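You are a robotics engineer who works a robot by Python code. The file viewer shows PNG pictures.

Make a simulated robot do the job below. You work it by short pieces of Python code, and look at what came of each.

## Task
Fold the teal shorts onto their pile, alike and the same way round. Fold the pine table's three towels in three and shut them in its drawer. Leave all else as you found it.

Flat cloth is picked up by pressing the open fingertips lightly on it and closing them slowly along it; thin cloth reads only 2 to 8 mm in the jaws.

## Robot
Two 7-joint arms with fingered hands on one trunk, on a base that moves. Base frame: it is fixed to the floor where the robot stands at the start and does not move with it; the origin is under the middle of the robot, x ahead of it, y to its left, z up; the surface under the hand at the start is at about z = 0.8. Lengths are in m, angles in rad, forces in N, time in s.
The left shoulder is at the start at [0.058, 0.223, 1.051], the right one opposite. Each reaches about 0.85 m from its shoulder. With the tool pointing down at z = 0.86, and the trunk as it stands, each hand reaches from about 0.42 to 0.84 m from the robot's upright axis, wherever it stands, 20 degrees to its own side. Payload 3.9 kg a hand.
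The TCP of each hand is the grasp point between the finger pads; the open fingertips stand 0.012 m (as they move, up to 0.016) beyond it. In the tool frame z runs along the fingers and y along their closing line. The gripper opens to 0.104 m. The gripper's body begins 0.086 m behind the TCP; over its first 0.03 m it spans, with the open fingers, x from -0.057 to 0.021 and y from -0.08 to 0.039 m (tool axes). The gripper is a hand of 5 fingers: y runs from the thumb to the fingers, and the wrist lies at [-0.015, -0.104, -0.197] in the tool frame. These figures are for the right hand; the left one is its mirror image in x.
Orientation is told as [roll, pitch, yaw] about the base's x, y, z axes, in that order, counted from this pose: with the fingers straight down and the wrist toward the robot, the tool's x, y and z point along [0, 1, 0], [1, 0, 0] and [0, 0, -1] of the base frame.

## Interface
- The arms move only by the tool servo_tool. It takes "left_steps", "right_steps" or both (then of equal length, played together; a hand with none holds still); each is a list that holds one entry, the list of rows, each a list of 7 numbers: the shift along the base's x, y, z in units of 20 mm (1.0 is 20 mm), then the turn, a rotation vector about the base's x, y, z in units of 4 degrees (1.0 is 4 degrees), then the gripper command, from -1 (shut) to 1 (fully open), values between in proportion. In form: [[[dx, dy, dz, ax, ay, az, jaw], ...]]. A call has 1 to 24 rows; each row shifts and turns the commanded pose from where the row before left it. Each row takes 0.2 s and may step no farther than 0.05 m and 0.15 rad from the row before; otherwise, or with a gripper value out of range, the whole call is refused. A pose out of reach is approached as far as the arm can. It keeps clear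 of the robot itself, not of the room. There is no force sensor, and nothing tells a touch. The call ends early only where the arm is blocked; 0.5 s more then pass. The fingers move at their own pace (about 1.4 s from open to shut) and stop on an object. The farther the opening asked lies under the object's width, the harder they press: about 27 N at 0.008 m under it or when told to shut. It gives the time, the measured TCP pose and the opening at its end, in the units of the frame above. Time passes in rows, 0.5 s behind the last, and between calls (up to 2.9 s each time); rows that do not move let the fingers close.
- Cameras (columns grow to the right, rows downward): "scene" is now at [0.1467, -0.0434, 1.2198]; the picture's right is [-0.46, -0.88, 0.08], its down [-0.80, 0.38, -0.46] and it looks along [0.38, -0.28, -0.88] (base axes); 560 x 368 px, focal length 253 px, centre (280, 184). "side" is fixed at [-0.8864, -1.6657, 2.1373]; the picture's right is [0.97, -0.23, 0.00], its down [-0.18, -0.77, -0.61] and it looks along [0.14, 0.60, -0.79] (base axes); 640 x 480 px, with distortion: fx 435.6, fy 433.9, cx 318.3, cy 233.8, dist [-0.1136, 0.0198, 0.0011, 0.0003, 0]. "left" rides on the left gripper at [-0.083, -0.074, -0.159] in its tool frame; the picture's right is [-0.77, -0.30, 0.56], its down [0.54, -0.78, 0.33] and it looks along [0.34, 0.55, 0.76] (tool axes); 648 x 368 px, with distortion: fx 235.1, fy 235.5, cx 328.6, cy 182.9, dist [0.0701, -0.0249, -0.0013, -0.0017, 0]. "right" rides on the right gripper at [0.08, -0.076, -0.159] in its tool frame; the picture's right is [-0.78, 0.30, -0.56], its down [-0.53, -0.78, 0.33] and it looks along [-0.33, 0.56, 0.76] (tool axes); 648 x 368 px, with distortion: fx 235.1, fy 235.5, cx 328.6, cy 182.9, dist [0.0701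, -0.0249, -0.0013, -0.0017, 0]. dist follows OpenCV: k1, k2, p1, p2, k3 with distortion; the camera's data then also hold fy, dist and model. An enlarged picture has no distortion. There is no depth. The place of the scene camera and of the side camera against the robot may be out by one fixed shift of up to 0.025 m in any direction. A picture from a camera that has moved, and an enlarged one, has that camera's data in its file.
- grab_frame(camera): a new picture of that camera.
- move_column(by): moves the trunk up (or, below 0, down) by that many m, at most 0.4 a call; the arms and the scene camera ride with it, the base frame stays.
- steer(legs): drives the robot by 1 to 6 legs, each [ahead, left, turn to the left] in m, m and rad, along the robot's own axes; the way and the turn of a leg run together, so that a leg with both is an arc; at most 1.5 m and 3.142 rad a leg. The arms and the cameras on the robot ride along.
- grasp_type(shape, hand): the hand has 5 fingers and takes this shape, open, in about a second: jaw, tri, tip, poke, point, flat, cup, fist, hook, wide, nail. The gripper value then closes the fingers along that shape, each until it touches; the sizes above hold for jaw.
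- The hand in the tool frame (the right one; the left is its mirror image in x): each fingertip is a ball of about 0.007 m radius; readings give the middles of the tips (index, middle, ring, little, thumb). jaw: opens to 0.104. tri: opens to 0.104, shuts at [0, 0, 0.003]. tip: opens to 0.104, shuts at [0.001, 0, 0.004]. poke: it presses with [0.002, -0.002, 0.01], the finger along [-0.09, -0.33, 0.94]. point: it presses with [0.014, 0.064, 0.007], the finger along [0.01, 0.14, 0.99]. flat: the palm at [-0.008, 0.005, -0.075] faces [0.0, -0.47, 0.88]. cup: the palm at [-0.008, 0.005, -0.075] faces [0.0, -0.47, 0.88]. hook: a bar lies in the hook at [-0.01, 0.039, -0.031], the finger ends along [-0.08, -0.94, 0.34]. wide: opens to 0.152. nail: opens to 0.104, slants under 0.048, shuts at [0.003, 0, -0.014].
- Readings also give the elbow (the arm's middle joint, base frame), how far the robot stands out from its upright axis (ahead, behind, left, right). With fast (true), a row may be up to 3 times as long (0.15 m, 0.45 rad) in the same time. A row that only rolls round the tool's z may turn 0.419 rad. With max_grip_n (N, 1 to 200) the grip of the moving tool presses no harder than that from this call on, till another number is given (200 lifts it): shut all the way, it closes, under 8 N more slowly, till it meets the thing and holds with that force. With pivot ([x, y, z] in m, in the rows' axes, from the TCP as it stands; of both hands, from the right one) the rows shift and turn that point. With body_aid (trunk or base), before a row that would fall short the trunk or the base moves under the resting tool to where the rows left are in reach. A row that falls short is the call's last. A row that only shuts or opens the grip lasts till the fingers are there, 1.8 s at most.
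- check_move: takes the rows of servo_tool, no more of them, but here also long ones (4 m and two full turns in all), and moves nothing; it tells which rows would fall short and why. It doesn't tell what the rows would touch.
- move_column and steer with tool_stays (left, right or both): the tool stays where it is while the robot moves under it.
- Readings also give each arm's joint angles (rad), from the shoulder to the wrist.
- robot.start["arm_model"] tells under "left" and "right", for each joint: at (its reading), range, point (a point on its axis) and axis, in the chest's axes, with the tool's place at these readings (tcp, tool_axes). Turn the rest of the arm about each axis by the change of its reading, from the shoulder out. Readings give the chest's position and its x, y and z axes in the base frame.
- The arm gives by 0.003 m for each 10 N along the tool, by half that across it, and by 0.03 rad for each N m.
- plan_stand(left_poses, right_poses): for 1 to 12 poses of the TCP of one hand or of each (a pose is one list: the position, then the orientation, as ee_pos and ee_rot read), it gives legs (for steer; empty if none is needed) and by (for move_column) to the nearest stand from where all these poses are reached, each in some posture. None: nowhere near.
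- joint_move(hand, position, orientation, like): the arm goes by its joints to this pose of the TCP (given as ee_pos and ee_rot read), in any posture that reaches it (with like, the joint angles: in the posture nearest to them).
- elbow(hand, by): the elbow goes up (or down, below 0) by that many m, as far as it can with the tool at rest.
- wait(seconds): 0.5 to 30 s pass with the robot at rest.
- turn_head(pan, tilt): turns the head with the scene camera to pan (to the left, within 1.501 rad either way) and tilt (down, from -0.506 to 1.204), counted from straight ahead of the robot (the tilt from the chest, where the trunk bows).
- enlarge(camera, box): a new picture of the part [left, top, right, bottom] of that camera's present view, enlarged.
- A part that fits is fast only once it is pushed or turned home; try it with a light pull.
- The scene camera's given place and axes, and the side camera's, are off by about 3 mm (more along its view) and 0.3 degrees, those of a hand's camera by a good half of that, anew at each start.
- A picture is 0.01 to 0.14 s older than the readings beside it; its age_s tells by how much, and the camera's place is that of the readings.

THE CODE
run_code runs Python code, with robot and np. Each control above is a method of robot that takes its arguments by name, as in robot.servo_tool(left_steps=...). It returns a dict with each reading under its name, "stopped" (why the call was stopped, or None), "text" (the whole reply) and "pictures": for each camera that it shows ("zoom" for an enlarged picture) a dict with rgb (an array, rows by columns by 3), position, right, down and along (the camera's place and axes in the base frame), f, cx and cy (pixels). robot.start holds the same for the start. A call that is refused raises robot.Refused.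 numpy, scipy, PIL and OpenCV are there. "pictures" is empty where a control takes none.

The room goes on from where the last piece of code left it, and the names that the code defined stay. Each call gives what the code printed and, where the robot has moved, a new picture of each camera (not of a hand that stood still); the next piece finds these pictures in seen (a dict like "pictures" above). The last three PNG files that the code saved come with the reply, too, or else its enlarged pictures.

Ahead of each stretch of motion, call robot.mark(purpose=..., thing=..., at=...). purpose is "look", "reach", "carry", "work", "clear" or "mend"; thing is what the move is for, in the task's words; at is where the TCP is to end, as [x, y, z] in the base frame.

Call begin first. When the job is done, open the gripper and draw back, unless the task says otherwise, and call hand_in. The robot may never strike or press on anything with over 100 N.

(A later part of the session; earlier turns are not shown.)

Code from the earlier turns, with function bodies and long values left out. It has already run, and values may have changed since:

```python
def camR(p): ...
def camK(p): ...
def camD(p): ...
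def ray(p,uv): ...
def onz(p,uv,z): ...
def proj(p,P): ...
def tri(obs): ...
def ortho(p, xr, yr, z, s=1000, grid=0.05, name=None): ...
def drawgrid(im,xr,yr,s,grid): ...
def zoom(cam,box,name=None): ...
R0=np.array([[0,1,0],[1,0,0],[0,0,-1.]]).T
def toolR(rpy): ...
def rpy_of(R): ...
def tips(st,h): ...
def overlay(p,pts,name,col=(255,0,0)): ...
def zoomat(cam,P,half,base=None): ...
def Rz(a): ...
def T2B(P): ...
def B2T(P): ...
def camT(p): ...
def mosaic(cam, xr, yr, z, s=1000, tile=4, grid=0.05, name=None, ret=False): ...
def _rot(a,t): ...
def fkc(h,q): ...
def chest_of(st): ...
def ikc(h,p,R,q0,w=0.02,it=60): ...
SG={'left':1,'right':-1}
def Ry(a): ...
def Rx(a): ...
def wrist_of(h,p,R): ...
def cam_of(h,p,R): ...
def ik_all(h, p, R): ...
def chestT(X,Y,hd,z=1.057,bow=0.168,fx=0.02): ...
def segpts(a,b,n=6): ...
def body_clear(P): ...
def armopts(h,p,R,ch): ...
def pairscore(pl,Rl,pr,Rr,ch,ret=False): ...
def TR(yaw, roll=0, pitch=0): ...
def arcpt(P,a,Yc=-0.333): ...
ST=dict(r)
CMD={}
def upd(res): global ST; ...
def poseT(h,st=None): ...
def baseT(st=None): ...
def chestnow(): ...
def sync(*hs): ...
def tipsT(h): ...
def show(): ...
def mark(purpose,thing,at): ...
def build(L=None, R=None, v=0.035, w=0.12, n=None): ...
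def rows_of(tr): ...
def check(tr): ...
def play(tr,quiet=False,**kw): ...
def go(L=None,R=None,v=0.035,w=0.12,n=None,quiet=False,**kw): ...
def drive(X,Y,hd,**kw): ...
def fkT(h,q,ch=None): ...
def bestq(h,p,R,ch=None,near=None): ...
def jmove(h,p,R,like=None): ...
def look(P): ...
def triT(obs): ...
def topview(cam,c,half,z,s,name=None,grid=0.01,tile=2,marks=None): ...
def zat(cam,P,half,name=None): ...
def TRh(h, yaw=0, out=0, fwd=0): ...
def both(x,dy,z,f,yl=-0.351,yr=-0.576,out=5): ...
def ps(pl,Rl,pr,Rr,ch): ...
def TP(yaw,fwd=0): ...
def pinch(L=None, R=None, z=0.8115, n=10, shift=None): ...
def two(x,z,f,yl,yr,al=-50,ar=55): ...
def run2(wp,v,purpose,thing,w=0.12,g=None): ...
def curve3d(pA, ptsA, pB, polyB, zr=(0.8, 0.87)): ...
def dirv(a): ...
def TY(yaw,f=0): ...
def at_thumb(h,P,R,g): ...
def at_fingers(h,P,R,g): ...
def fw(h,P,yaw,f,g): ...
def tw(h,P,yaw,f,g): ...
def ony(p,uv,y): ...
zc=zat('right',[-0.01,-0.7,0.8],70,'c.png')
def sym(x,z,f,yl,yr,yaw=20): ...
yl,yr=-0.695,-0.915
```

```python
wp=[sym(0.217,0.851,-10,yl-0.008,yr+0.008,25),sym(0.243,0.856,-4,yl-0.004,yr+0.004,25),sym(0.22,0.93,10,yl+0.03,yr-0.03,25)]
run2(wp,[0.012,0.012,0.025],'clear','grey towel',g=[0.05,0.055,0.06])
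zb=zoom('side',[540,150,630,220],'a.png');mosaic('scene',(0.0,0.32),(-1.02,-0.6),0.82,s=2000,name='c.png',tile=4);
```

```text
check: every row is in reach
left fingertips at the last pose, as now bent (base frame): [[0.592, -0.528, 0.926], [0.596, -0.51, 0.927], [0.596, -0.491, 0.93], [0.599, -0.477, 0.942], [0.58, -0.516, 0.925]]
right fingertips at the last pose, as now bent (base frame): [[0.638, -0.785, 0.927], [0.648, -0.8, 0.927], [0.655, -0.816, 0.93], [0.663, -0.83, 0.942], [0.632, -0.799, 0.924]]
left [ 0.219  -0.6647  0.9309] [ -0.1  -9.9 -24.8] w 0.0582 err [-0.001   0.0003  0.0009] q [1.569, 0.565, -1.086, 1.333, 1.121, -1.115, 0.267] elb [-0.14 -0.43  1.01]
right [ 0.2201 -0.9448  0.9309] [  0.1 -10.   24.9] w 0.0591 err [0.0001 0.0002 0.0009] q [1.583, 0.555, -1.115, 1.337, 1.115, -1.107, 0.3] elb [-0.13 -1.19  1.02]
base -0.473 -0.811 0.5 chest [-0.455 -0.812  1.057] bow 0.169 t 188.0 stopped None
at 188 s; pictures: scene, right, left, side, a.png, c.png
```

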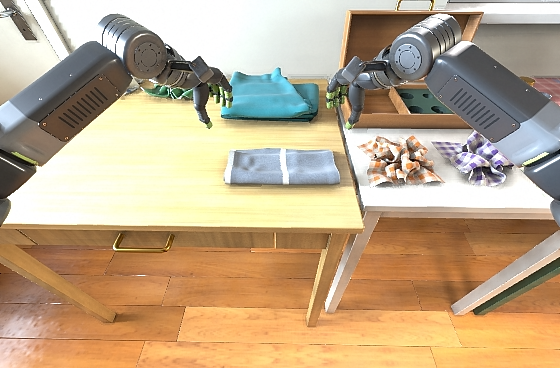

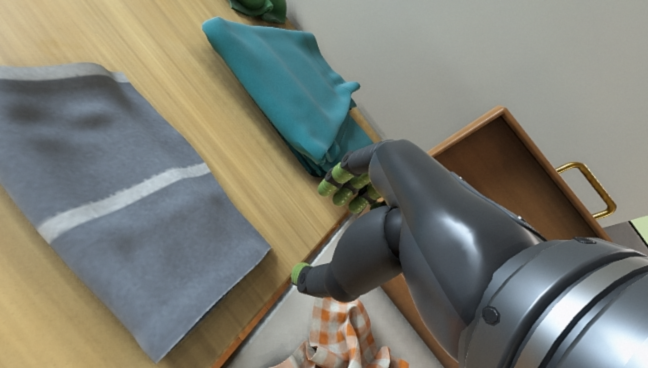

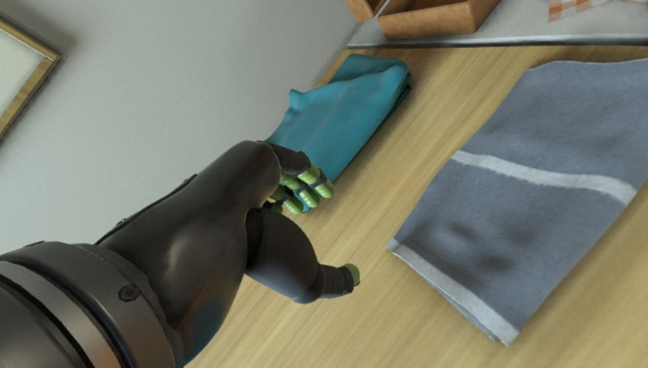

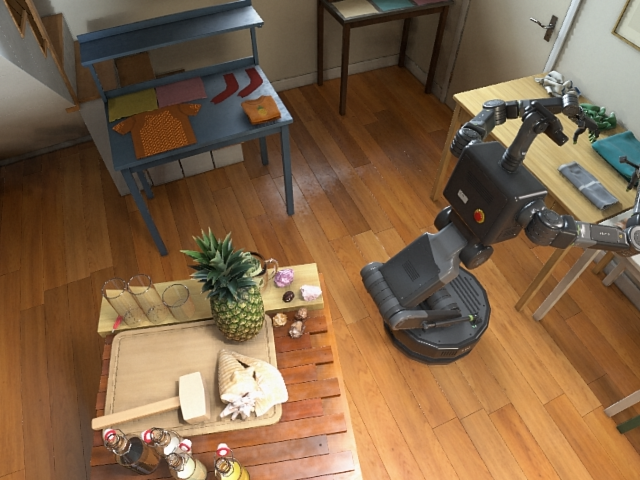

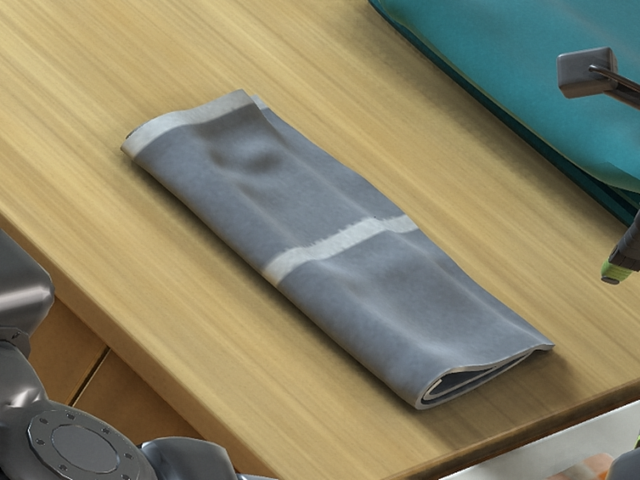

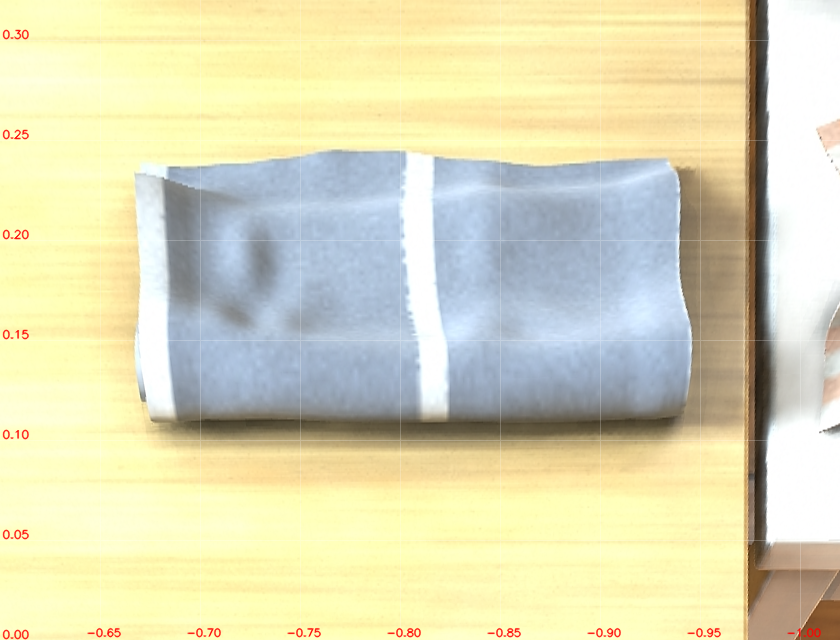

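```python
gs=zoom('side',[566,92,626,140],'a.png');ws=zoom('side',[533,62,593,107],'b.png')
```

```text
at 188 s; pictures: a.png, b.png
```

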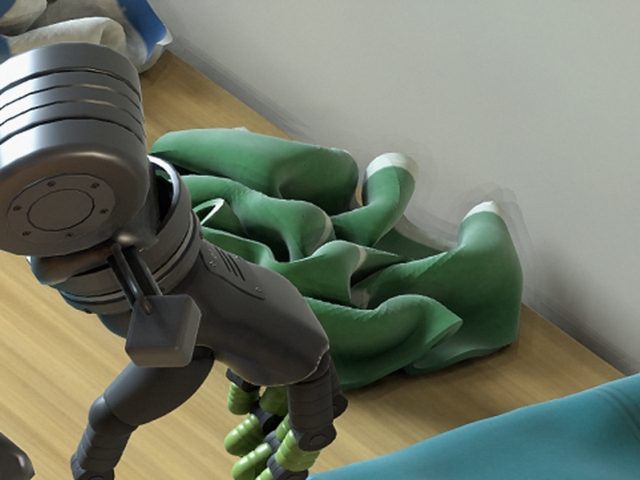

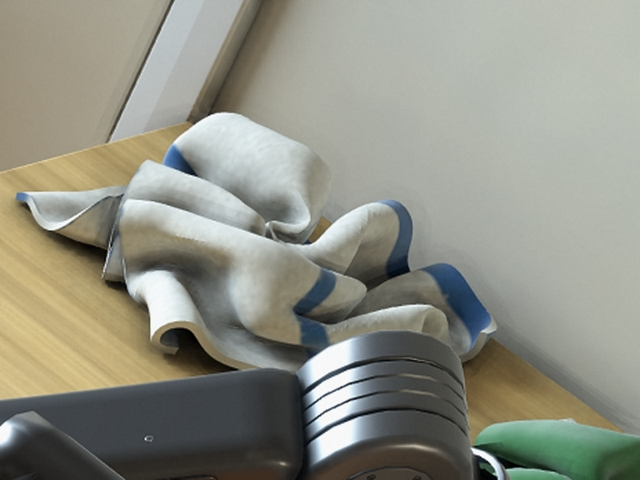

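```python
mark('reach','green towel',[0.5,-0.55,0.93])
drive(-0.19,-0.41,0)
look([0.55,-0.42,0.8])
S9={c:robot.grab_frame(camera=c)['pictures'][c] for c in ['scene','left','right']}
GC=[0.6,-0.43,0.82]
gz1=zat('scene',GC,65,'a.png');gz2=zat('left',GC,130,'b.png');gz3=zat('right',GC,130,'c.png')
```

```text
left [ 0.5066 -0.272   0.9305] [ -0.1  -9.9 -25.3] w 0.0582 err [0. 0. 0.] q [1.569, 0.565, -1.086, 1.332, 1.121, -1.115, 0.267] elb [ 0.15 -0.03  1.01]
right [ 0.5047 -0.5527  0.9303] [  0.1 -10.   24.4] w 0.0592 err [0. 0. 0.] q [1.583, 0.557, -1.115, 1.337, 1.115, -1.107, 0.3] elb [ 0.15 -0.8   1.02]
base -0.187 -0.408 -0.5 chest [-0.168 -0.413  1.057] bow 0.169 t 191.3 stopped None
at 192 s; pictures: scene, right, left, side, a.png, b.png, c.png
```

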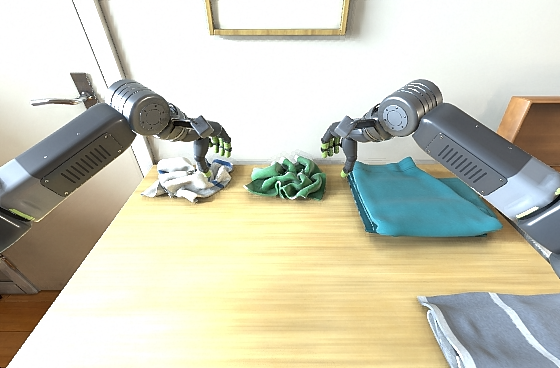

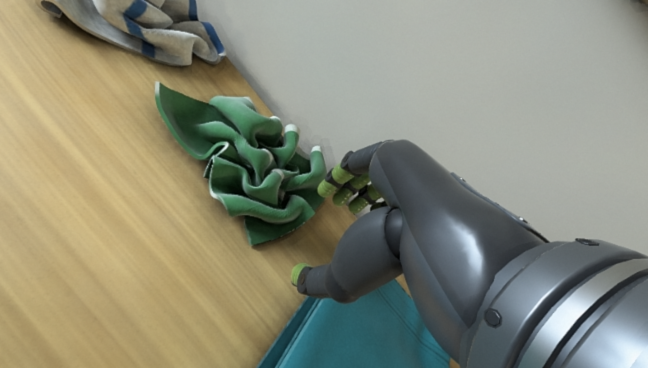

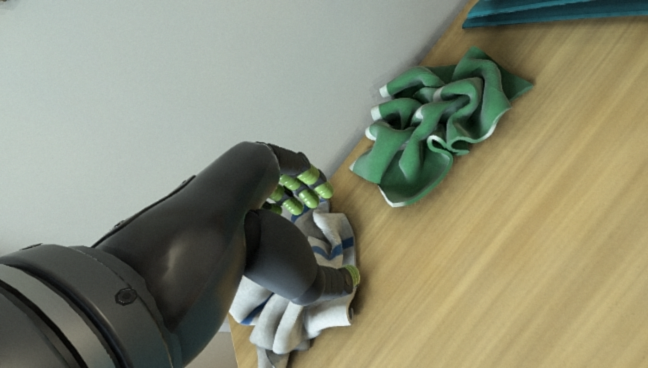

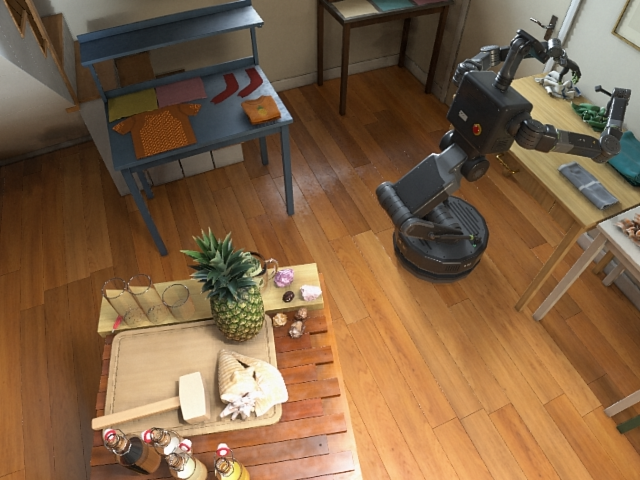

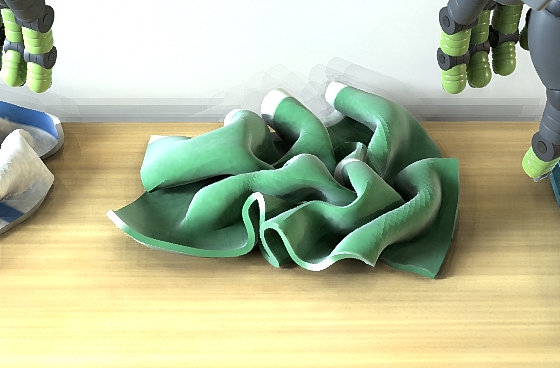

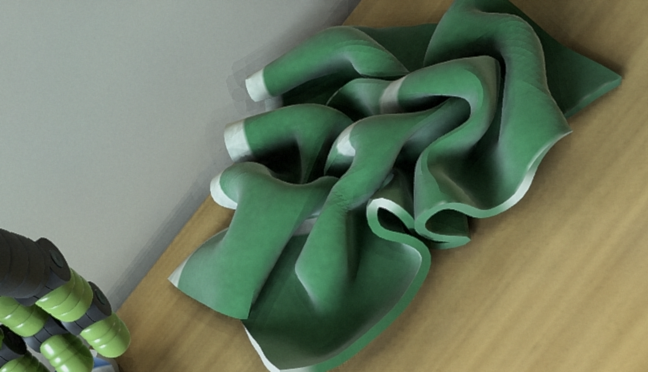

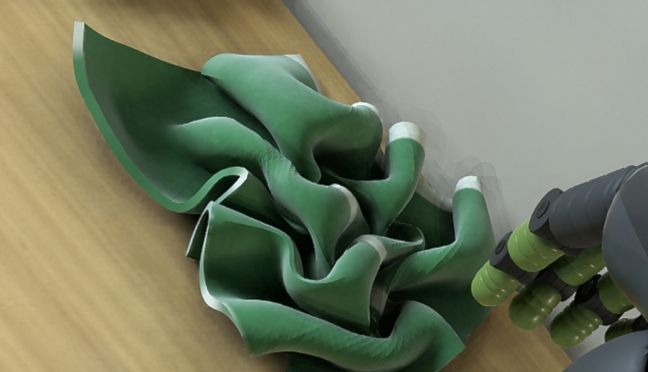

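```python
gz2b=zoom('left',[340,110,480,220],'a.png');gz3b=zoom('right',[130,65,280,190],'b.png');gz1b=zoom('scene',[235,160,290,205],'c.png')
print('A',triT([(gz1,(111,213)),(gz3,(79,24)),(S9['left'],(391,206))]))
print('B',triT([(gz1,(436,278)),(gz2,(622,78)),(S9['right'],(253,246))]))
print('D',triT([(gz1,(152,137)),(gz2,(170,280)),(gz3,(303,56))]))
```

```text
A (array([ 0.537 , -0.3239,  0.8423]), [array([2.5, 5. ]), array([ 3.3, -8.3]), array([0.4, 0.1])])
B (array([ 0.5151, -0.528 ,  0.8085]), [array([2.1, 2.6]), array([ 0.7, -1.9]), array([-0.1, -2.1])])
D (array([ 0.6725, -0.339 ,  0.8082]), [array([4.6, 5. ]), array([-4. , -0.9]), array([-1. , -4.5])])
at 192 s; pictures: a.png, b.png, c.png
```

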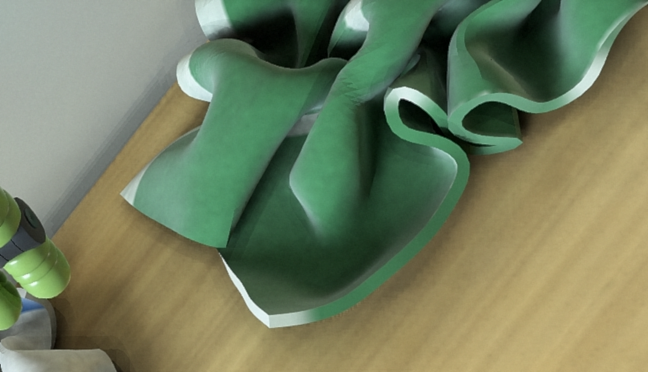

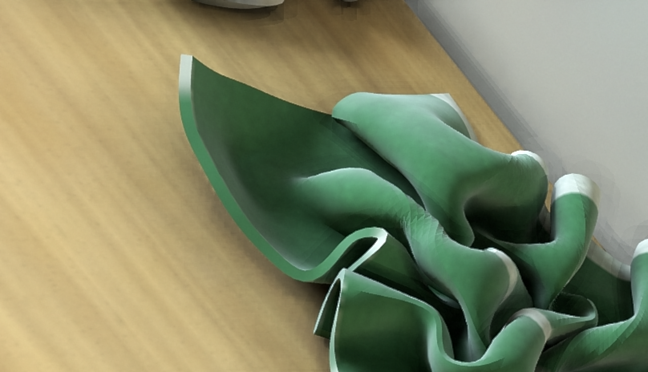

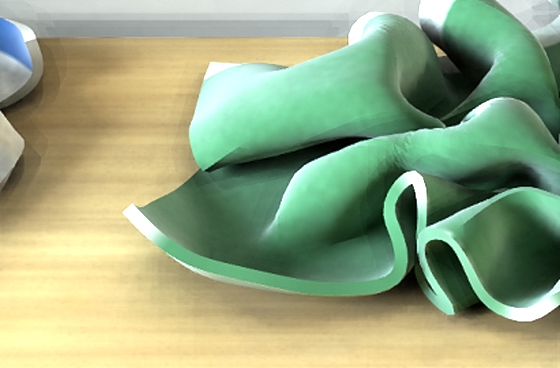

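```python
print('A',triT([(gz1b,(128,208)),(gz3b,(186,55)),(gz2b,(270,321))]))
print('near edge');curve3d(gz1b,[(150,232),(180,255),(230,277),(290,287),(350,289)],gz3b,[(186,55),(185,90),(190,130),(215,185),(255,238),(300,273),(320,268)])
print('short edge');curve3d(gz1b,[(160,198),(180,186),(200,170)],gz3b,[(192,56),(230,80),(280,100),(335,116)])
A=np.array([0.537,-0.324,0.842])
for X,Y,hd in ((-0.187,-0.408,0),(-0.17,-0.30,0),(-0.17,-0.3,10),(-0.19,-0.3,15)):
    ch=chestT(X,Y,np.radians(hd))
    for yw in (-15,-30,-45,-60):
        o=[]
        for f in (30,45,60):
            q=armopts('right',A+[0.008,-0.012,-0.008],TY(yw,f),ch);o.append(None if q is None else (round(float(q[2].max()),2),round(float(q[0][0][3]),2)))
        print(X,Y,hd,yw,o)
```

```text
A (array([ 0.5351, -0.3245,  0.8448]), [array([10.3,  9.9]), array([  0.8, -10.6]), array([-2.9,  1.9])])
near edge
(150, 232) [ 0.5331 -0.3281  0.8405] 0.2
(180, 255) [ 0.5273 -0.3381  0.8355] 0.4
(230, 277) [ 0.5207 -0.3547  0.8315] 0.3
(290, 287) [ 0.5162 -0.3744  0.831 ] 0.4
(350, 289) [ 0.5156 -0.3938  0.8305] 0.6
short edge
(160, 198) [ 0.5324 -0.3326  0.855 ] 15.4
(180, 186) [ 0.6117 -0.3282  0.8   ] 13.6
(200, 170) [ 0.602  -0.3373  0.8145] 17.4
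-0.187 -0.408 0 -15 [(0.16, 0.79), (0.15, 0.83), (0.12, 0.72)]
-0.187 -0.408 0 -30 [None, None, None]
-0.187 -0.408 0 -45 [None, None, None]
-0.187 -0.408 0 -60 [None, None, None]
-0.17 -0.3 0 -15 [(0.35, 1.28), (0.35, 1.31), (0.32, 1.24)]
-0.17 -0.3 0 -30 [(0.27, 1.06), (0.25, 1.06), (0.22, 0.96)]
-0.17 -0.3 0 -45 [(0.15, 0.68), (0.12, 0.61), (0.01, 0.35)]
-0.17 -0.3 0 -60 [None, None, None]
-0.17 -0.3 10 -15 [(0.48, 1.49), (0.47, 1.51), (0.38, 1.44)]
-0.17 -0.3 10 -30 [(0.38, 1.31), (0.34, 1.3), (0.22, 1.21)]
-0.17 -0.3 10 -45 [(0.3, 1.03), (0.24, 0.98), (0.17, 0.84)]
-0.17 -0.3 10 -60 [(0.2, 0.56), (0.12, 0.31), None]
-0.19 -0.3 15 -15 [(0.52, 1.5), (0.49, 1.52), (0.4, 1.45)]
-0.19 -0.3 15 -30 [(0.43, 1.32), (0.33, 1.32), (0.24, 1.23)]
-0.19 -0.3 15 -45 [(0.34, 1.05), (0.28, 1.0), (0.17, 0.87)]
-0.19 -0.3 15 -60 [(0.25, 0.6), (0.19, 0.4), None]
at 192 s; pictures: none, as the robot has not moved
```

```python
G=np.array([0.5445,-0.3405,0.8305]);RA=TY(-40,52)
th=G-RA[:,1]*0.016
pA=at_thumb('right',th,RA,0.04);pre=pA-RA[:,2]*0.05
mark('reach','green towel, near-left corner',pA)
drive(-0.185,-0.295,12)
tr=build(L=[([0.33,0.0,0.96],TY(-25,15),0.06),([0.24,0.02,0.97],TY(-30,20),0.06)],R=[([0.485,-0.32,0.915],TY(-10,35),0.045),(pre,RA,0.04)]);c=check(tr)
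print(ps([0.24,0.02,0.97],TY(-30,20),pA,RA,chestnow()))
if 'fall short' not in c['text']:
    play(tr);zr=zat('right',G,80,'a.png');zs=zat('side',G,25,'b.png');zc=zat('scene',G,50,'c.png')
```

```text
left [ 0.4612 -0.0131  0.9307] [ -0.1  -9.9 -12.9] w 0.0583 err [0. 0. 0.] q [1.567, 0.565, -1.086, 1.333, 1.121, -1.115, 0.267] elb [0.06 0.15 1.01]
right [ 0.5194 -0.2874  0.9304] [  0.1 -10.   36.8] w 0.0592 err [0. 0. 0.] q [1.583, 0.557, -1.115, 1.339, 1.115, -1.107, 0.3] elb [ 0.23 -0.6   1.02]
base -0.188 -0.301 12.0 chest [-0.168 -0.296  1.057] bow 0.169 t 194.4 stopped None
check: every row is in reach
left fingertips at the last pose, as now bent (base frame): [[0.52, 0.142, 0.978], [0.526, 0.158, 0.978], [0.53, 0.175, 0.982], [0.533, 0.189, 0.994], [0.455, 0.172, 0.953]]
right fingertips at the last pose, as now bent (base frame): [[0.847, -0.131, 0.898], [0.839, -0.146, 0.898], [0.828, -0.158, 0.9], [0.813, -0.168, 0.909], [0.804, -0.113, 0.839]]
(0.26, 2.12, 1.04)
left [0.2397 0.0213 0.97  ] [  0.  -20.1 -29.7] w 0.0583 err [-0.0003  0.0013 -0.    ] q [1.309, 1.297, -0.833, 2.124, 1.569, -0.911, 0.082] elb [-0.15  0.26  1.02]
right [ 0.5186 -0.317   0.8715] [ -0.4 -52.1 -39.9] w 0.04 err [0.0006 0.0012 0.    ] q [1.379, 0.136, -1.435, 1.164, -0.318, -1.925, 1.644] elb [ 0.22 -0.47  0.94]
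base -0.188 -0.301 12.0 chest [-0.169 -0.294  1.057] bow 0.168 t 198.1 stopped None
at 198 s; pictures: scene, right, left, side, a.png, b.png, c.png
```

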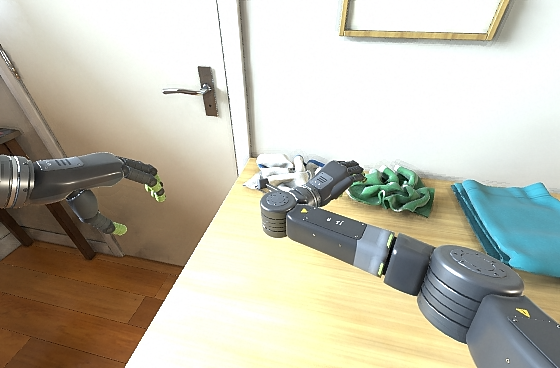

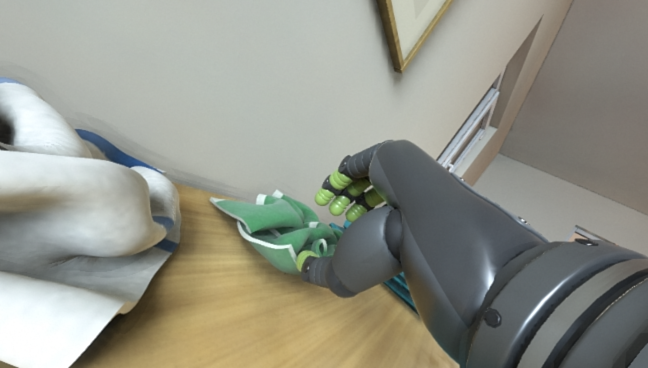

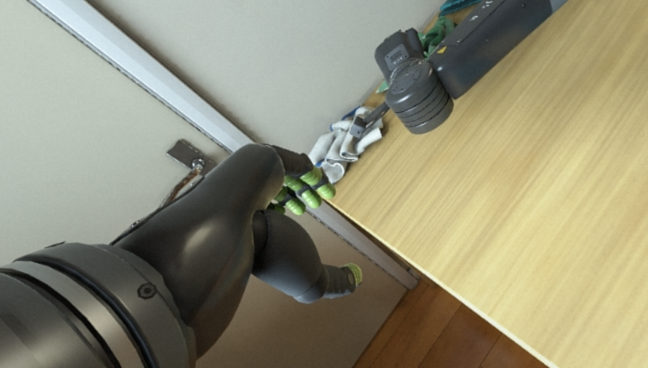

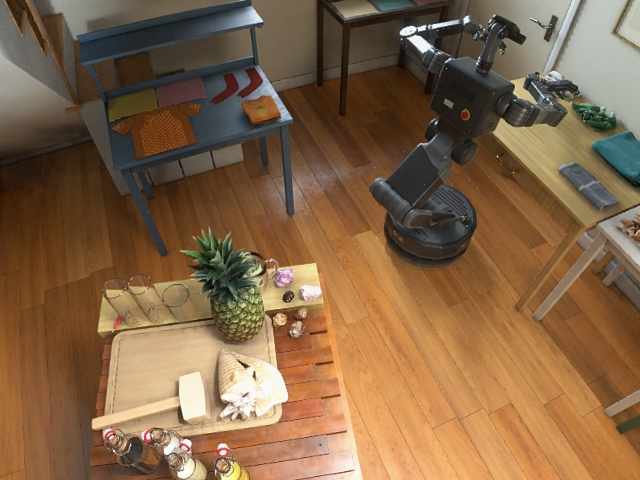

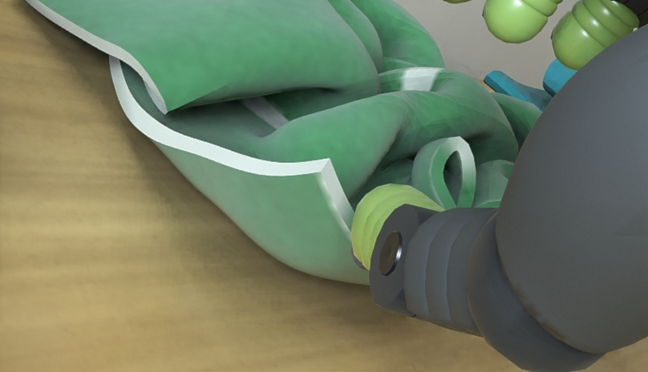

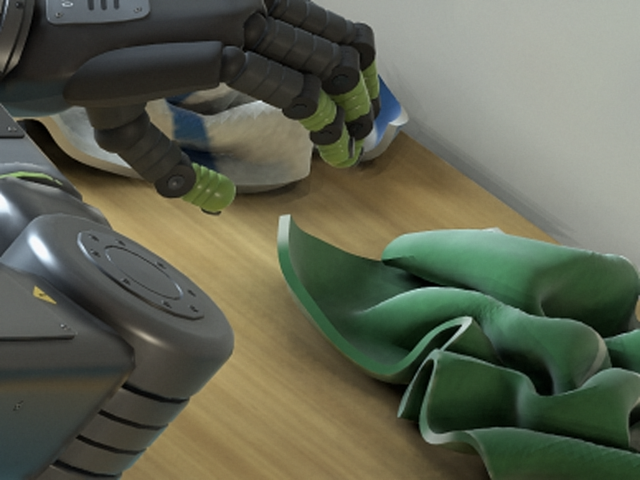

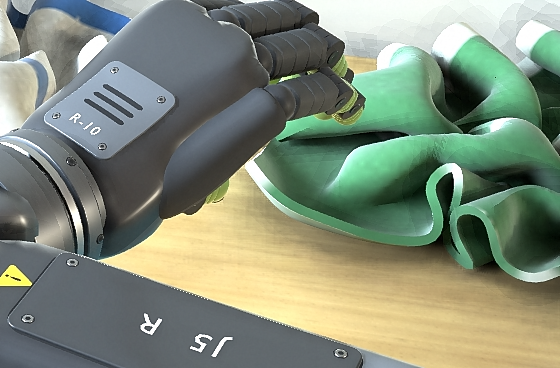

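```python
Atip,res_=triT([(zr,(325,165)),(gz3b,(186,55)),(gz2b,(270,321))]);print(Atip,res_)
d=Atip-np.array([0.537,-0.324,0.843]);G2=G+d;th=G2-RA[:,1]*0.0155;th[2]=max(th[2],0.8165)
pA=at_thumb('right',th,RA,0.04)
tr=build(R=[(pA,RA,0.04),(G2-RA[:,2]*0.002,RA,0.0)],v=[0.012,0.003]);c=check(tr)
if 'fall short' not in c['text']:
    play(tr,max_grip_n=20);go(R=[(None,)],n=1)
    print(ST['right_fingertips']);zr=zat('right',G,80,'a.png');zs=zat('side',G,25,'b.png')
```

```text
[ 0.5372 -0.325   0.8404] [array([4.4, 6.8]), array([ 5.8, -1.4]), array([-1. ,  2.9])]
check: every row is in reach
right fingertips at the last pose, as now bent (base frame): [[0.871, -0.146, 0.847], [0.863, -0.16, 0.847], [0.853, -0.173, 0.851], [0.837, -0.183, 0.86], [0.838, -0.134, 0.805]]
left [0.2396 0.0212 0.97  ] [  0.  -20.1 -29.7] w 0.0583 err [-0.0004  0.0012 -0.    ] q [1.309, 1.297, -0.833, 2.124, 1.571, -0.911, 0.082] elb [-0.15  0.26  1.02]
right [ 0.5443 -0.3394  0.8286] [ -0.4 -52.  -39.8] w 0.0 err [ 0.0008  0.0011 -0.0006] q [1.319, 0.138, -1.431, 1.026, -0.344, -1.794, 1.723] elb [ 0.21 -0.47  0.92]
base -0.188 -0.301 12.0 chest [-0.169 -0.294  1.057] bow 0.168 t 201.1 stopped None
left [0.2396 0.0212 0.97  ] [  0.  -20.1 -29.7] w 0.0583 err [-0.0004  0.0012 -0.    ] q [1.309, 1.297, -0.833, 2.126, 1.571, -0.911, 0.082] elb [-0.15  0.26  1.02]
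right [ 0.5443 -0.3394  0.8286] [ -0.4 -52.  -39.8] w 0.0 err [ 0.0008  0.0011 -0.0006] q [1.319, 0.138, -1.431, 1.026, -0.344, -1.794, 1.723] elb [ 0.21 -0.47  0.92]
base -0.188 -0.301 12.0 chest [-0.169 -0.294  1.057] bow 0.168 t 201.5 stopped None
[[0.0064, 0.0027, 0.004], [-0.0129, 0.0017, 0.0043], [-0.0268, 0.0, -0.0003], [-0.0436, 0.0012, -0.0124], [-0.0022, -0.0078, 0.0043]]
at 202 s; pictures: scene, right, side, a.png, b.png
```

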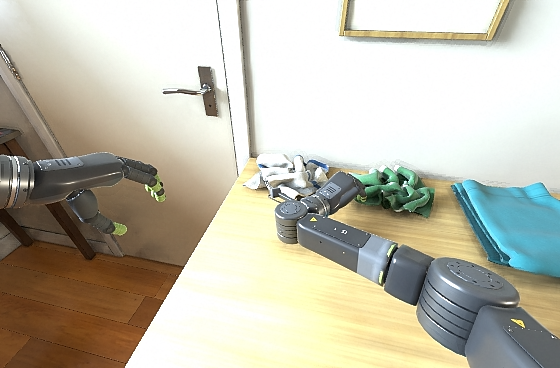

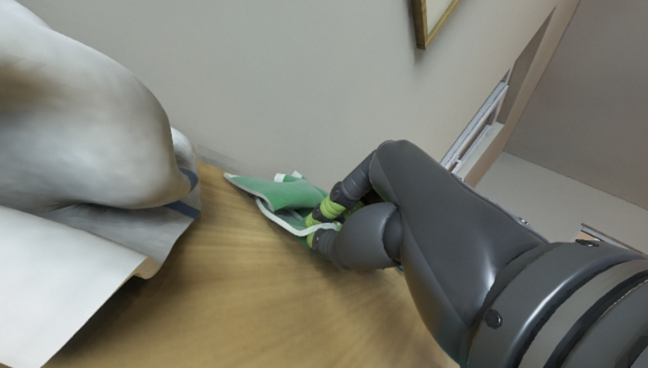

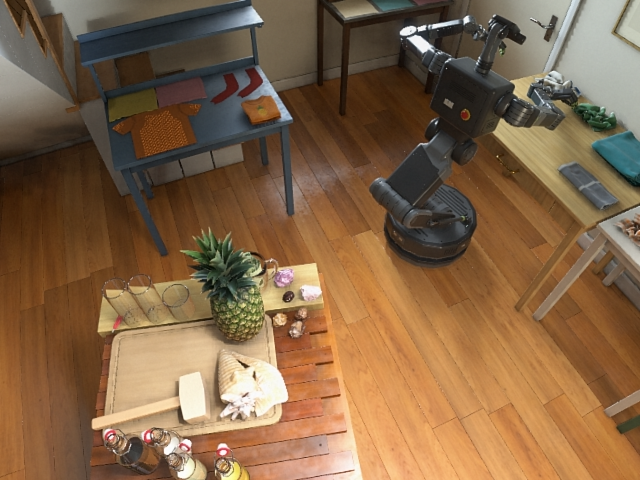

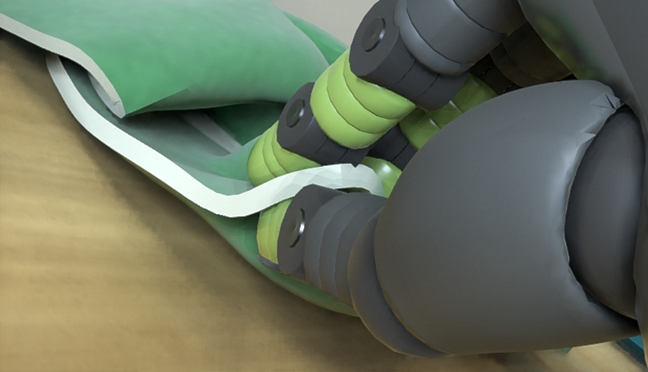

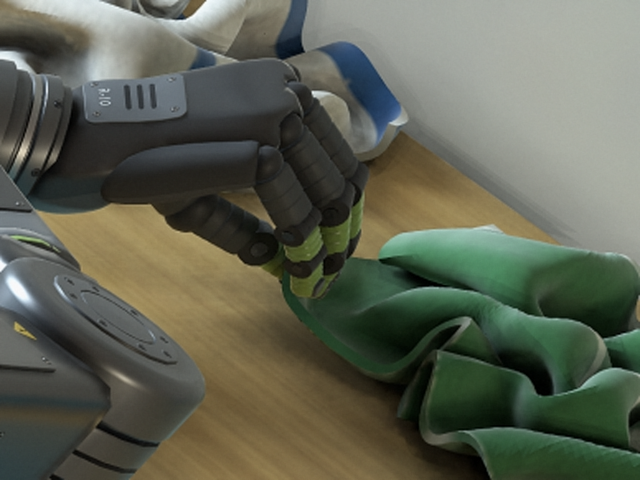

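```python
tr=build(R=[([0.525,-0.345,0.88],TY(-34,46)),([0.46,-0.36,1.05],TY(-8,34)),([0.39,-0.32,1.265],TY(25,34))],v=[0.015,0.028,0.03]);c=check(tr)
if 'fall short' not in c['text']:
    mark('carry','green towel',[0.39,-0.32,1.265]);play(tr)
    zs=zoom('side',[520,20,640,160],'a.png')
```

```text
check: every row is in reach
right fingertips at the last pose, as now bent (base frame): [[0.696, -0.141, 1.262], [0.707, -0.156, 1.261], [0.712, -0.17, 1.264], [0.717, -0.186, 1.275], [0.694, -0.152, 1.256]]
left [0.2396 0.0211 0.97  ] [  0.1 -20.1 -29.7] w 0.0583 err [-0.0004  0.0011 -0.    ] q [1.307, 1.297, -0.834, 2.122, 1.571, -0.909, 0.079] elb [-0.15  0.26  1.02]
right [ 0.3909 -0.3191  1.2645] [ -0.5 -34.2  25.4] w 0.0 err [ 0.0009  0.0009 -0.0005] q [1.97, 0.552, -0.744, 1.693, 0.937, -1.614, 0.642] elb [ 0.22 -0.6   1.13]
base -0.188 -0.301 12.0 chest [-0.17  -0.295  1.057] bow 0.167 t 205.6 stopped None
at 206 s; pictures: scene, right, side, a.png
```

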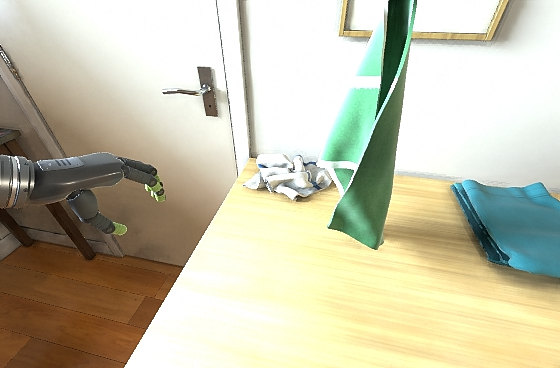

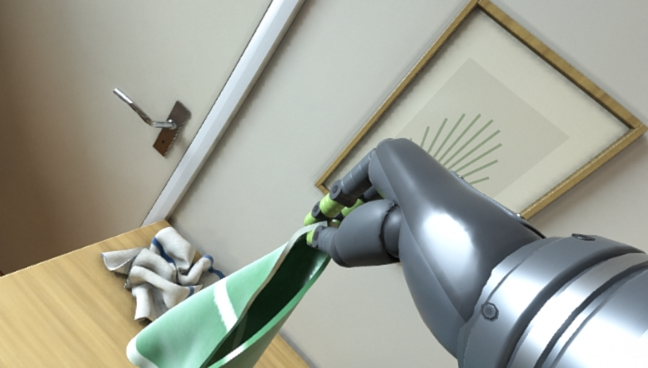

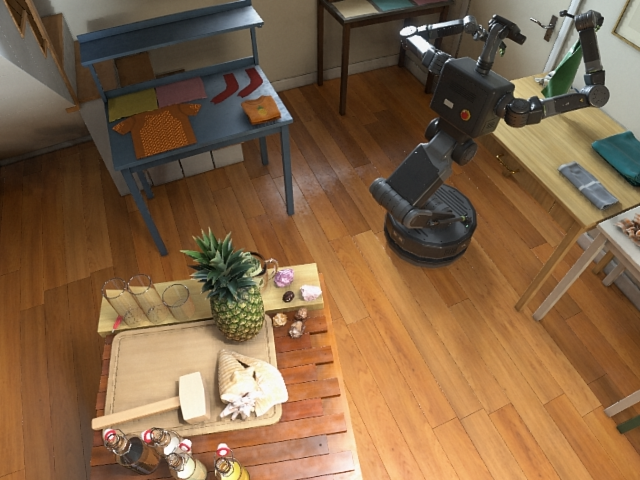

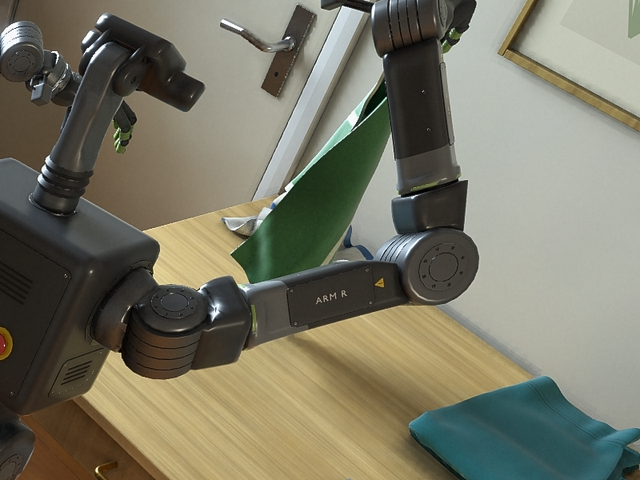

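```python
mark('carry','green towel',[0.15,-0.57,1.265])
drive(-0.44,-0.47,0)
look([0.15,-0.52,1.0])
def TH_(h,yaw=0,roll=0,f=0):
    # roll: fingertips point inward (about the closing line); f: fingertips lean toward the finger side
    return Rz(np.radians(yaw))@Rx(-SG[h]*np.radians(roll))@Ry(-np.radians(f))@R0
tr=build(L=[([0.06,-0.33,1.0],TH_('left',-10,55,10),0.06)]);c=check(tr)
if 'fall short' not in c['text']:
    mark('reach','green towel, second corner',[0.06,-0.33,1.0]);play(tr)
    zs=zoom('side',[490,40,620,170],'a.png');zc=zoom('scene',[190,20,400,300],'b.png')
```

```text
left [ 0.0471 -0.2454  0.9707] [  0.1 -20.1 -41.7] w 0.0583 err [0. 0. 0.] q [1.307, 1.299, -0.833, 2.124, 1.571, -0.909, 0.079] elb [-0.28  0.06  1.02]
right [ 0.1242 -0.6093  1.2651] [ -0.  -34.3  13.1] w 0.0 err [0. 0. 0.] q [1.969, 0.552, -0.742, 1.693, 0.939, -1.614, 0.648] elb [-0.1  -0.85  1.13]
base -0.435 -0.469 0.2 chest [-0.419 -0.469  1.057] bow 0.167 t 208.8 stopped None
check: every row is in reach
left fingertips at the last pose, as now bent (base frame): [[0.411, -0.219, 1.006], [0.411, -0.209, 0.992], [0.41, -0.196, 0.98], [0.41, -0.178, 0.975], [0.337, -0.225, 0.994]]
left [ 0.0619 -0.3301  0.9991] [-55.2  -5.6  -2. ] w 0.0583 err [ 0.0019 -0.0001 -0.0009] q [1.229, 1.164, -0.829, 2.107, 1.489, -0.735, 1.143] elb [-0.25  0.05  0.99]
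right [ 0.1248 -0.6095  1.2647] [  0.  -34.2  13.1] w 0.0 err [ 0.0007 -0.0002 -0.0004] q [1.97, 0.552, -0.74, 1.693, 0.939, -1.616, 0.648] elb [-0.1  -0.85  1.13]
base -0.435 -0.469 0.2 chest [-0.418 -0.469  1.057] bow 0.168 t 213.3 stopped None
at 214 s; pictures: scene, right, left, side, a.png, b.png
```

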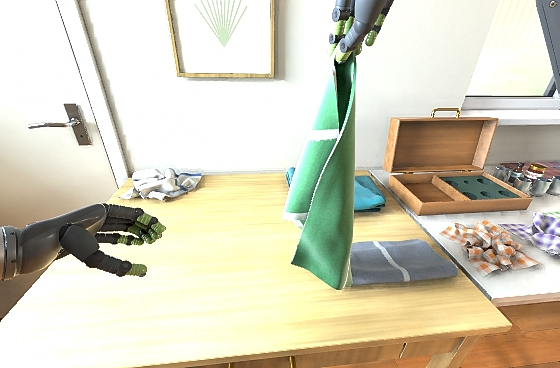

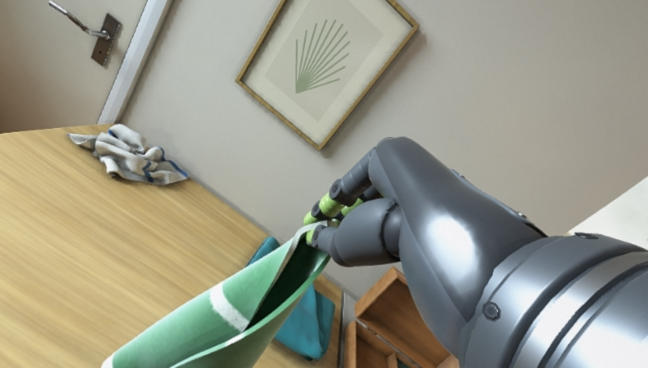

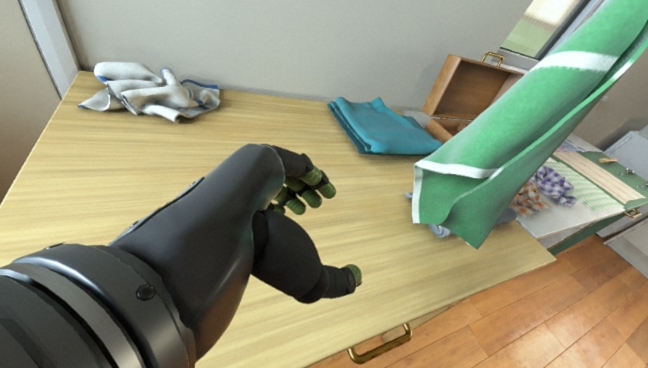

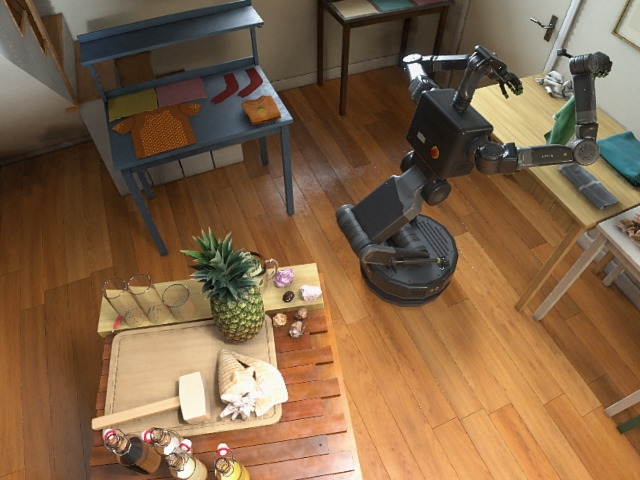

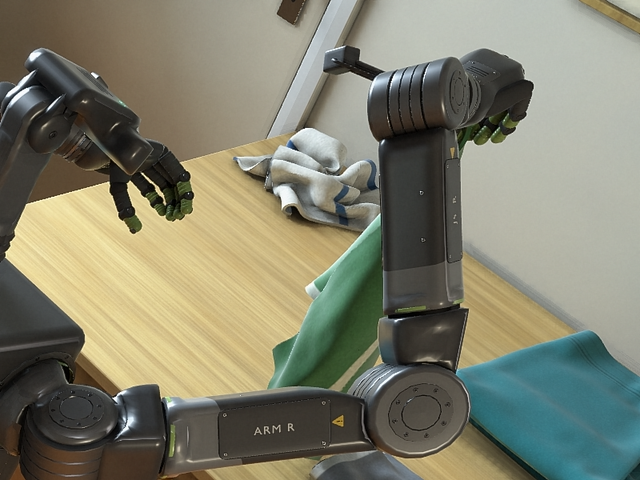

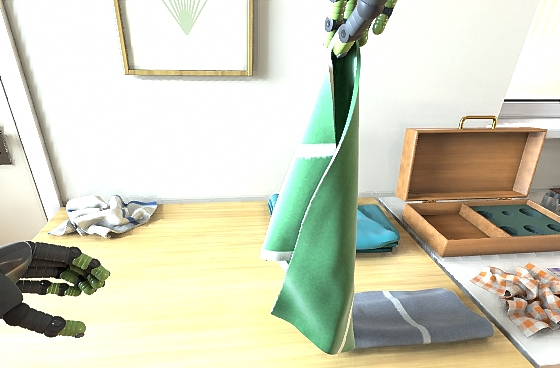

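```python
zl=zoom('left',[390,110,580,260],'a.png');zc=zoom('scene',[265,150,365,290],'b.png');zr=zoom('right',[90,240,320,368],'c.png')
```

```text
at 217 s; pictures: a.png, b.png, c.png
```

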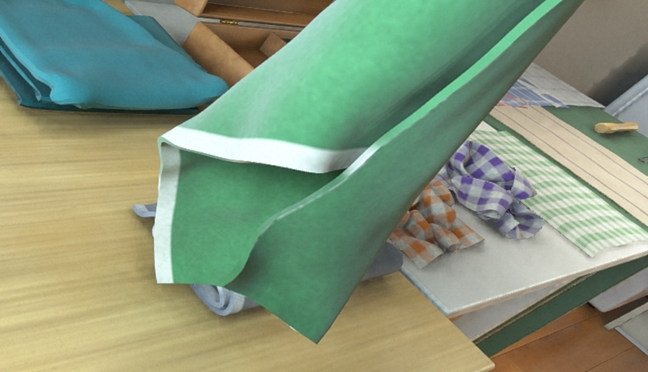

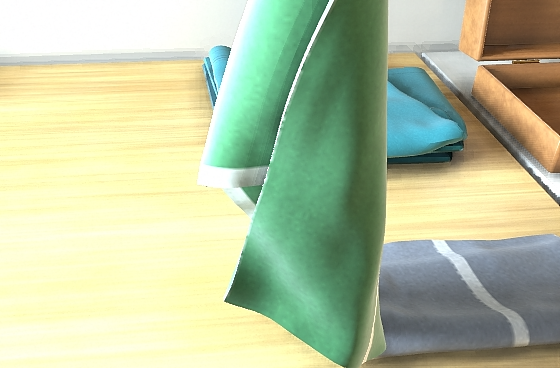

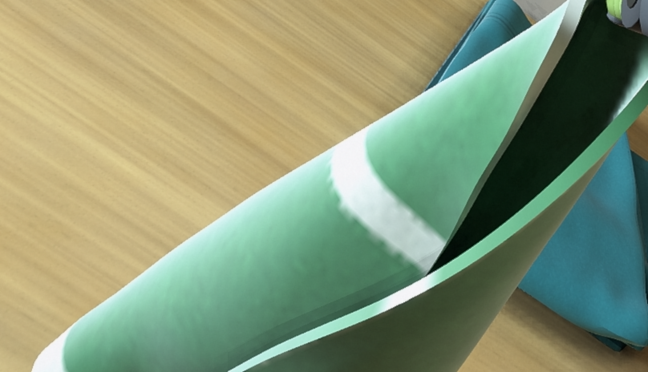

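```python
print('fold',triT([(zl,(161,138)),(zc,(199,184))]))
print('B',triT([(zl,(318,343)),(zc,(224,301))]))
print('C?',triT([(zl,(157,282)),(zc,(385,355))]))
print('stripe lower edge');curve3d(zc,[(215,186),(235,187),(260,186)],zl,[(163,140),(200,152),(260,164),(320,173),(345,170)],zr=(0.9,1.1))
print('long edge');curve3d(zc,[(330,5),(305,55),(280,120),(266,180),(245,245)],zl,[(560,0),(480,65),(400,128),(345,178),(280,215),(258,238),(240,275),(225,287),(318,343)],zr=(0.8,1.2))
S10={c:robot.grab_frame(camera=c)['pictures'][c] for c in ['scene','left','right']}
print('mid stripe end',triT([(zr,(436,258)),(S10['scene'],(338,133))]))
zl2=zoom('left',[480,0,648,140],'a.png');zc2=zoom('scene',[290,40,390,170],'b.png')
```

```text
fold (array([ 0.1796, -0.5475,  0.9571]), [array([-0.1,  1. ]), array([ 0. , -0.9])])
B (array([ 0.0365, -0.5409,  0.9625]), [array([  4.1, -22.2]), array([-4.7, 18.9])])
C? (array([ 0.2139, -0.7598,  0.6951]), [array([-0.4,  2.8]), array([ 0.2, -3.3])])
stripe lower edge
(215, 186) [ 0.1804 -0.5606  0.9529] 0.3
(235, 187) [ 0.1943 -0.5801  0.94  ] 0.4
(260, 186) [ 0.2179 -0.6077  0.9214] 1.7
long edge
(330, 5) [ 0.1096 -0.6105  1.1343] 59.2
(305, 55) [ 0.0852 -0.5909  1.1143] 4.6
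(280, 120) [ 0.0904 -0.5818  1.0686] 4.2
(266, 180) [ 0.0885 -0.5762  1.0257] 3.0
(245, 245) [ 0.0994 -0.5688  0.9629] 2.1
mid stripe end (array([ 0.0983, -0.6112,  1.1674]), [array([-5. , -7.1]), array([1.6, 0.2])])
at 217 s; pictures: a.png, b.png
```

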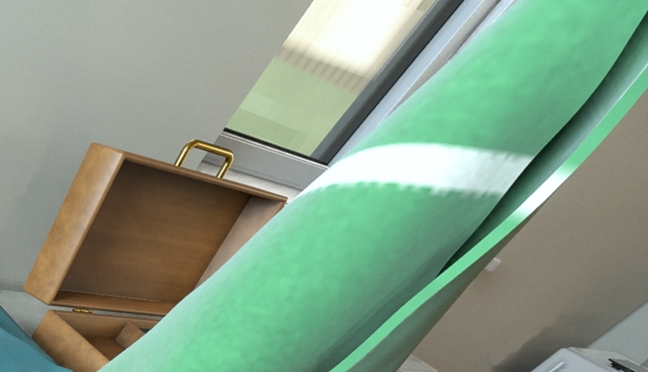

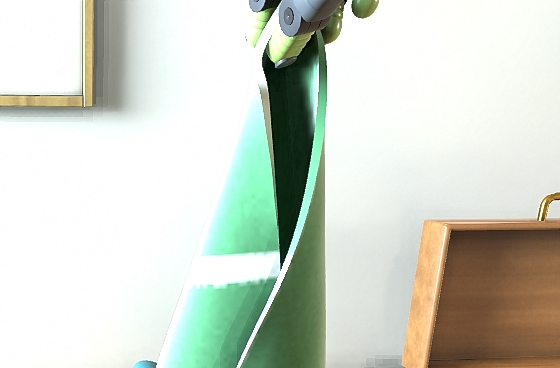

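```python
print('B',triT([(zl,(222,286)),(zc,(224,301)),(zs,(272,348))]))
print('B alt',triT([(zl,(318,343)),(zs,(272,348))]),triT([(zl,(318,343)),(zc,(355,366))]))
print('C',triT([(zl,(157,282)),(zc,(385,355))]))
zl3=zoom('left',[400,150,510,255],'a.png');zc3=zoom('scene',[275,220,365,300],'b.png');zs3=zoom('side',[530,110,590,155],'c.png')
```

```text
B (array([ 0.0883, -0.5513,  0.9263]), [array([ 4.3, -8.5]), array([-3.8, -3.7]), array([-4.9,  4.7])])
B alt (array([ 0.0461, -0.5686,  0.9486]), [array([  3.4, -31.7]), array([-14. ,   7.1])]) (array([ 0.0498, -0.6407,  0.8885]), [array([ 0.4, -3.6]), array([-0.6,  3.6])])
C (array([ 0.2139, -0.7598,  0.6951]), [array([-0.4,  2.8]), array([ 0.2, -3.3])])
at 217 s; pictures: a.png, b.png, c.png
```

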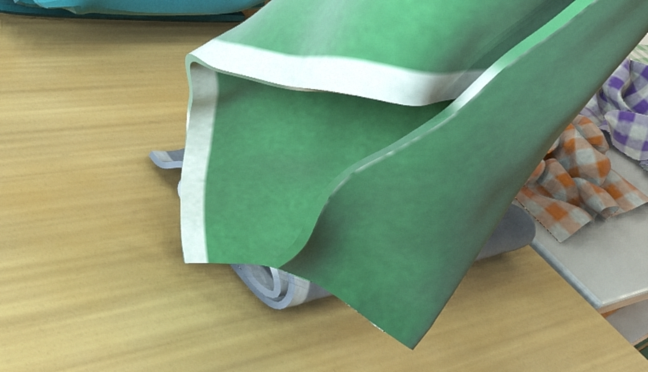

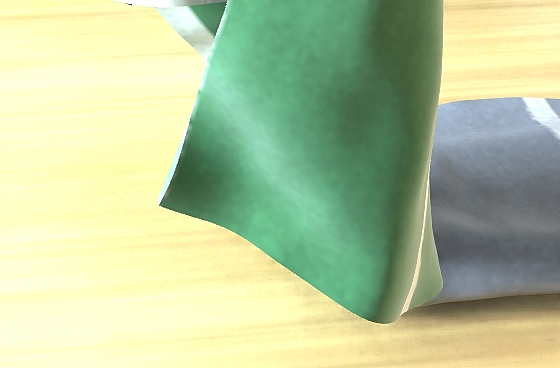

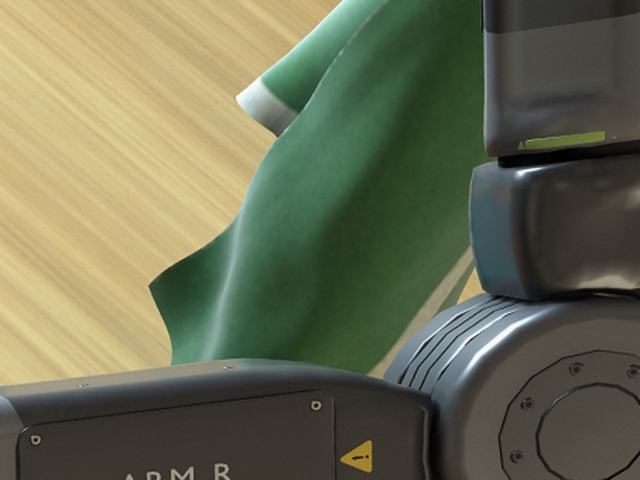

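```python
Bp,res_=triT([(zl3,(277,266)),(zc3,(160,205)),(zs3,(149,286))]);print(Bp,res_)
curve3d(zc3,[(175,165),(195,105),(208,65)],zl3,[(277,266),(300,248),(322,205),(350,170),(400,142),(455,105)],zr=(0.85,1.05))
curve3d(zc3,[(190,218),(230,230),(290,272)],zl3,[(277,268),(340,302),(380,330),(413,348)],zr=(0.85,1.05))
RB=TH_('left',-8,68,0);GB=Bp+np.array([0,-0.02,0.002])
tr=build(L=[(GB-RB[:,2]*0.055,RB,0.05)]);c=check(tr)
if 'fall short' not in c['text']:
    mark('reach','green towel, second corner',GB);play(tr)
    zl4=zat('left',GB,90,'a.png');zc4=zat('scene',GB,60,'b.png');zs4=zat('side',GB,30,'c.png')
```

```text
[ 0.0886 -0.5548  0.9179] [array([-0.4, -1. ]), array([-0.2,  7.4]), array([ 4.9, -3.4])]
(175, 165) [ 0.0919 -0.5604  0.94  ] 0.5
(195, 105) [ 0.1004 -0.5686  0.9629] 1.7
(208, 65) [ 0.0953 -0.5712  0.9871] 1.3
(190, 218) [ 0.093  -0.5685  0.9086] 3.5
(230, 230) [ 0.0992 -0.5879  0.8929] 1.0
(290, 272) [ 0.0728 -0.6067  0.8957] 0.5
check: every row is in reach
left fingertips at the last pose, as now bent (base frame): [[0.481, -0.407, 0.944], [0.481, -0.4, 0.928], [0.48, -0.39, 0.914], [0.482, -0.374, 0.905], [0.406, -0.406, 0.939]]
left [ 0.0978 -0.5248  0.9399] [-67.8   0.2  -8.1] w 0.0492 err [ 0.0022 -0.0005 -0.0006] q [1.192, 0.593, -1.019, 1.857, 1.112, -0.628, 1.405] elb [-0.13 -0.08  0.92]
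right [ 0.1248 -0.6106  1.2646] [  0.1 -34.2  13. ] w 0.0 err [ 0.0006 -0.0013 -0.0005] q [1.969, 0.552, -0.74, 1.695, 0.941, -1.616, 0.649] elb [-0.1  -0.85  1.13]
base -0.435 -0.469 0.2 chest [-0.417 -0.47   1.058] bow 0.168 t 219.4 stopped None
at 220 s; pictures: scene, left, side, a.png, b.png, c.png
```

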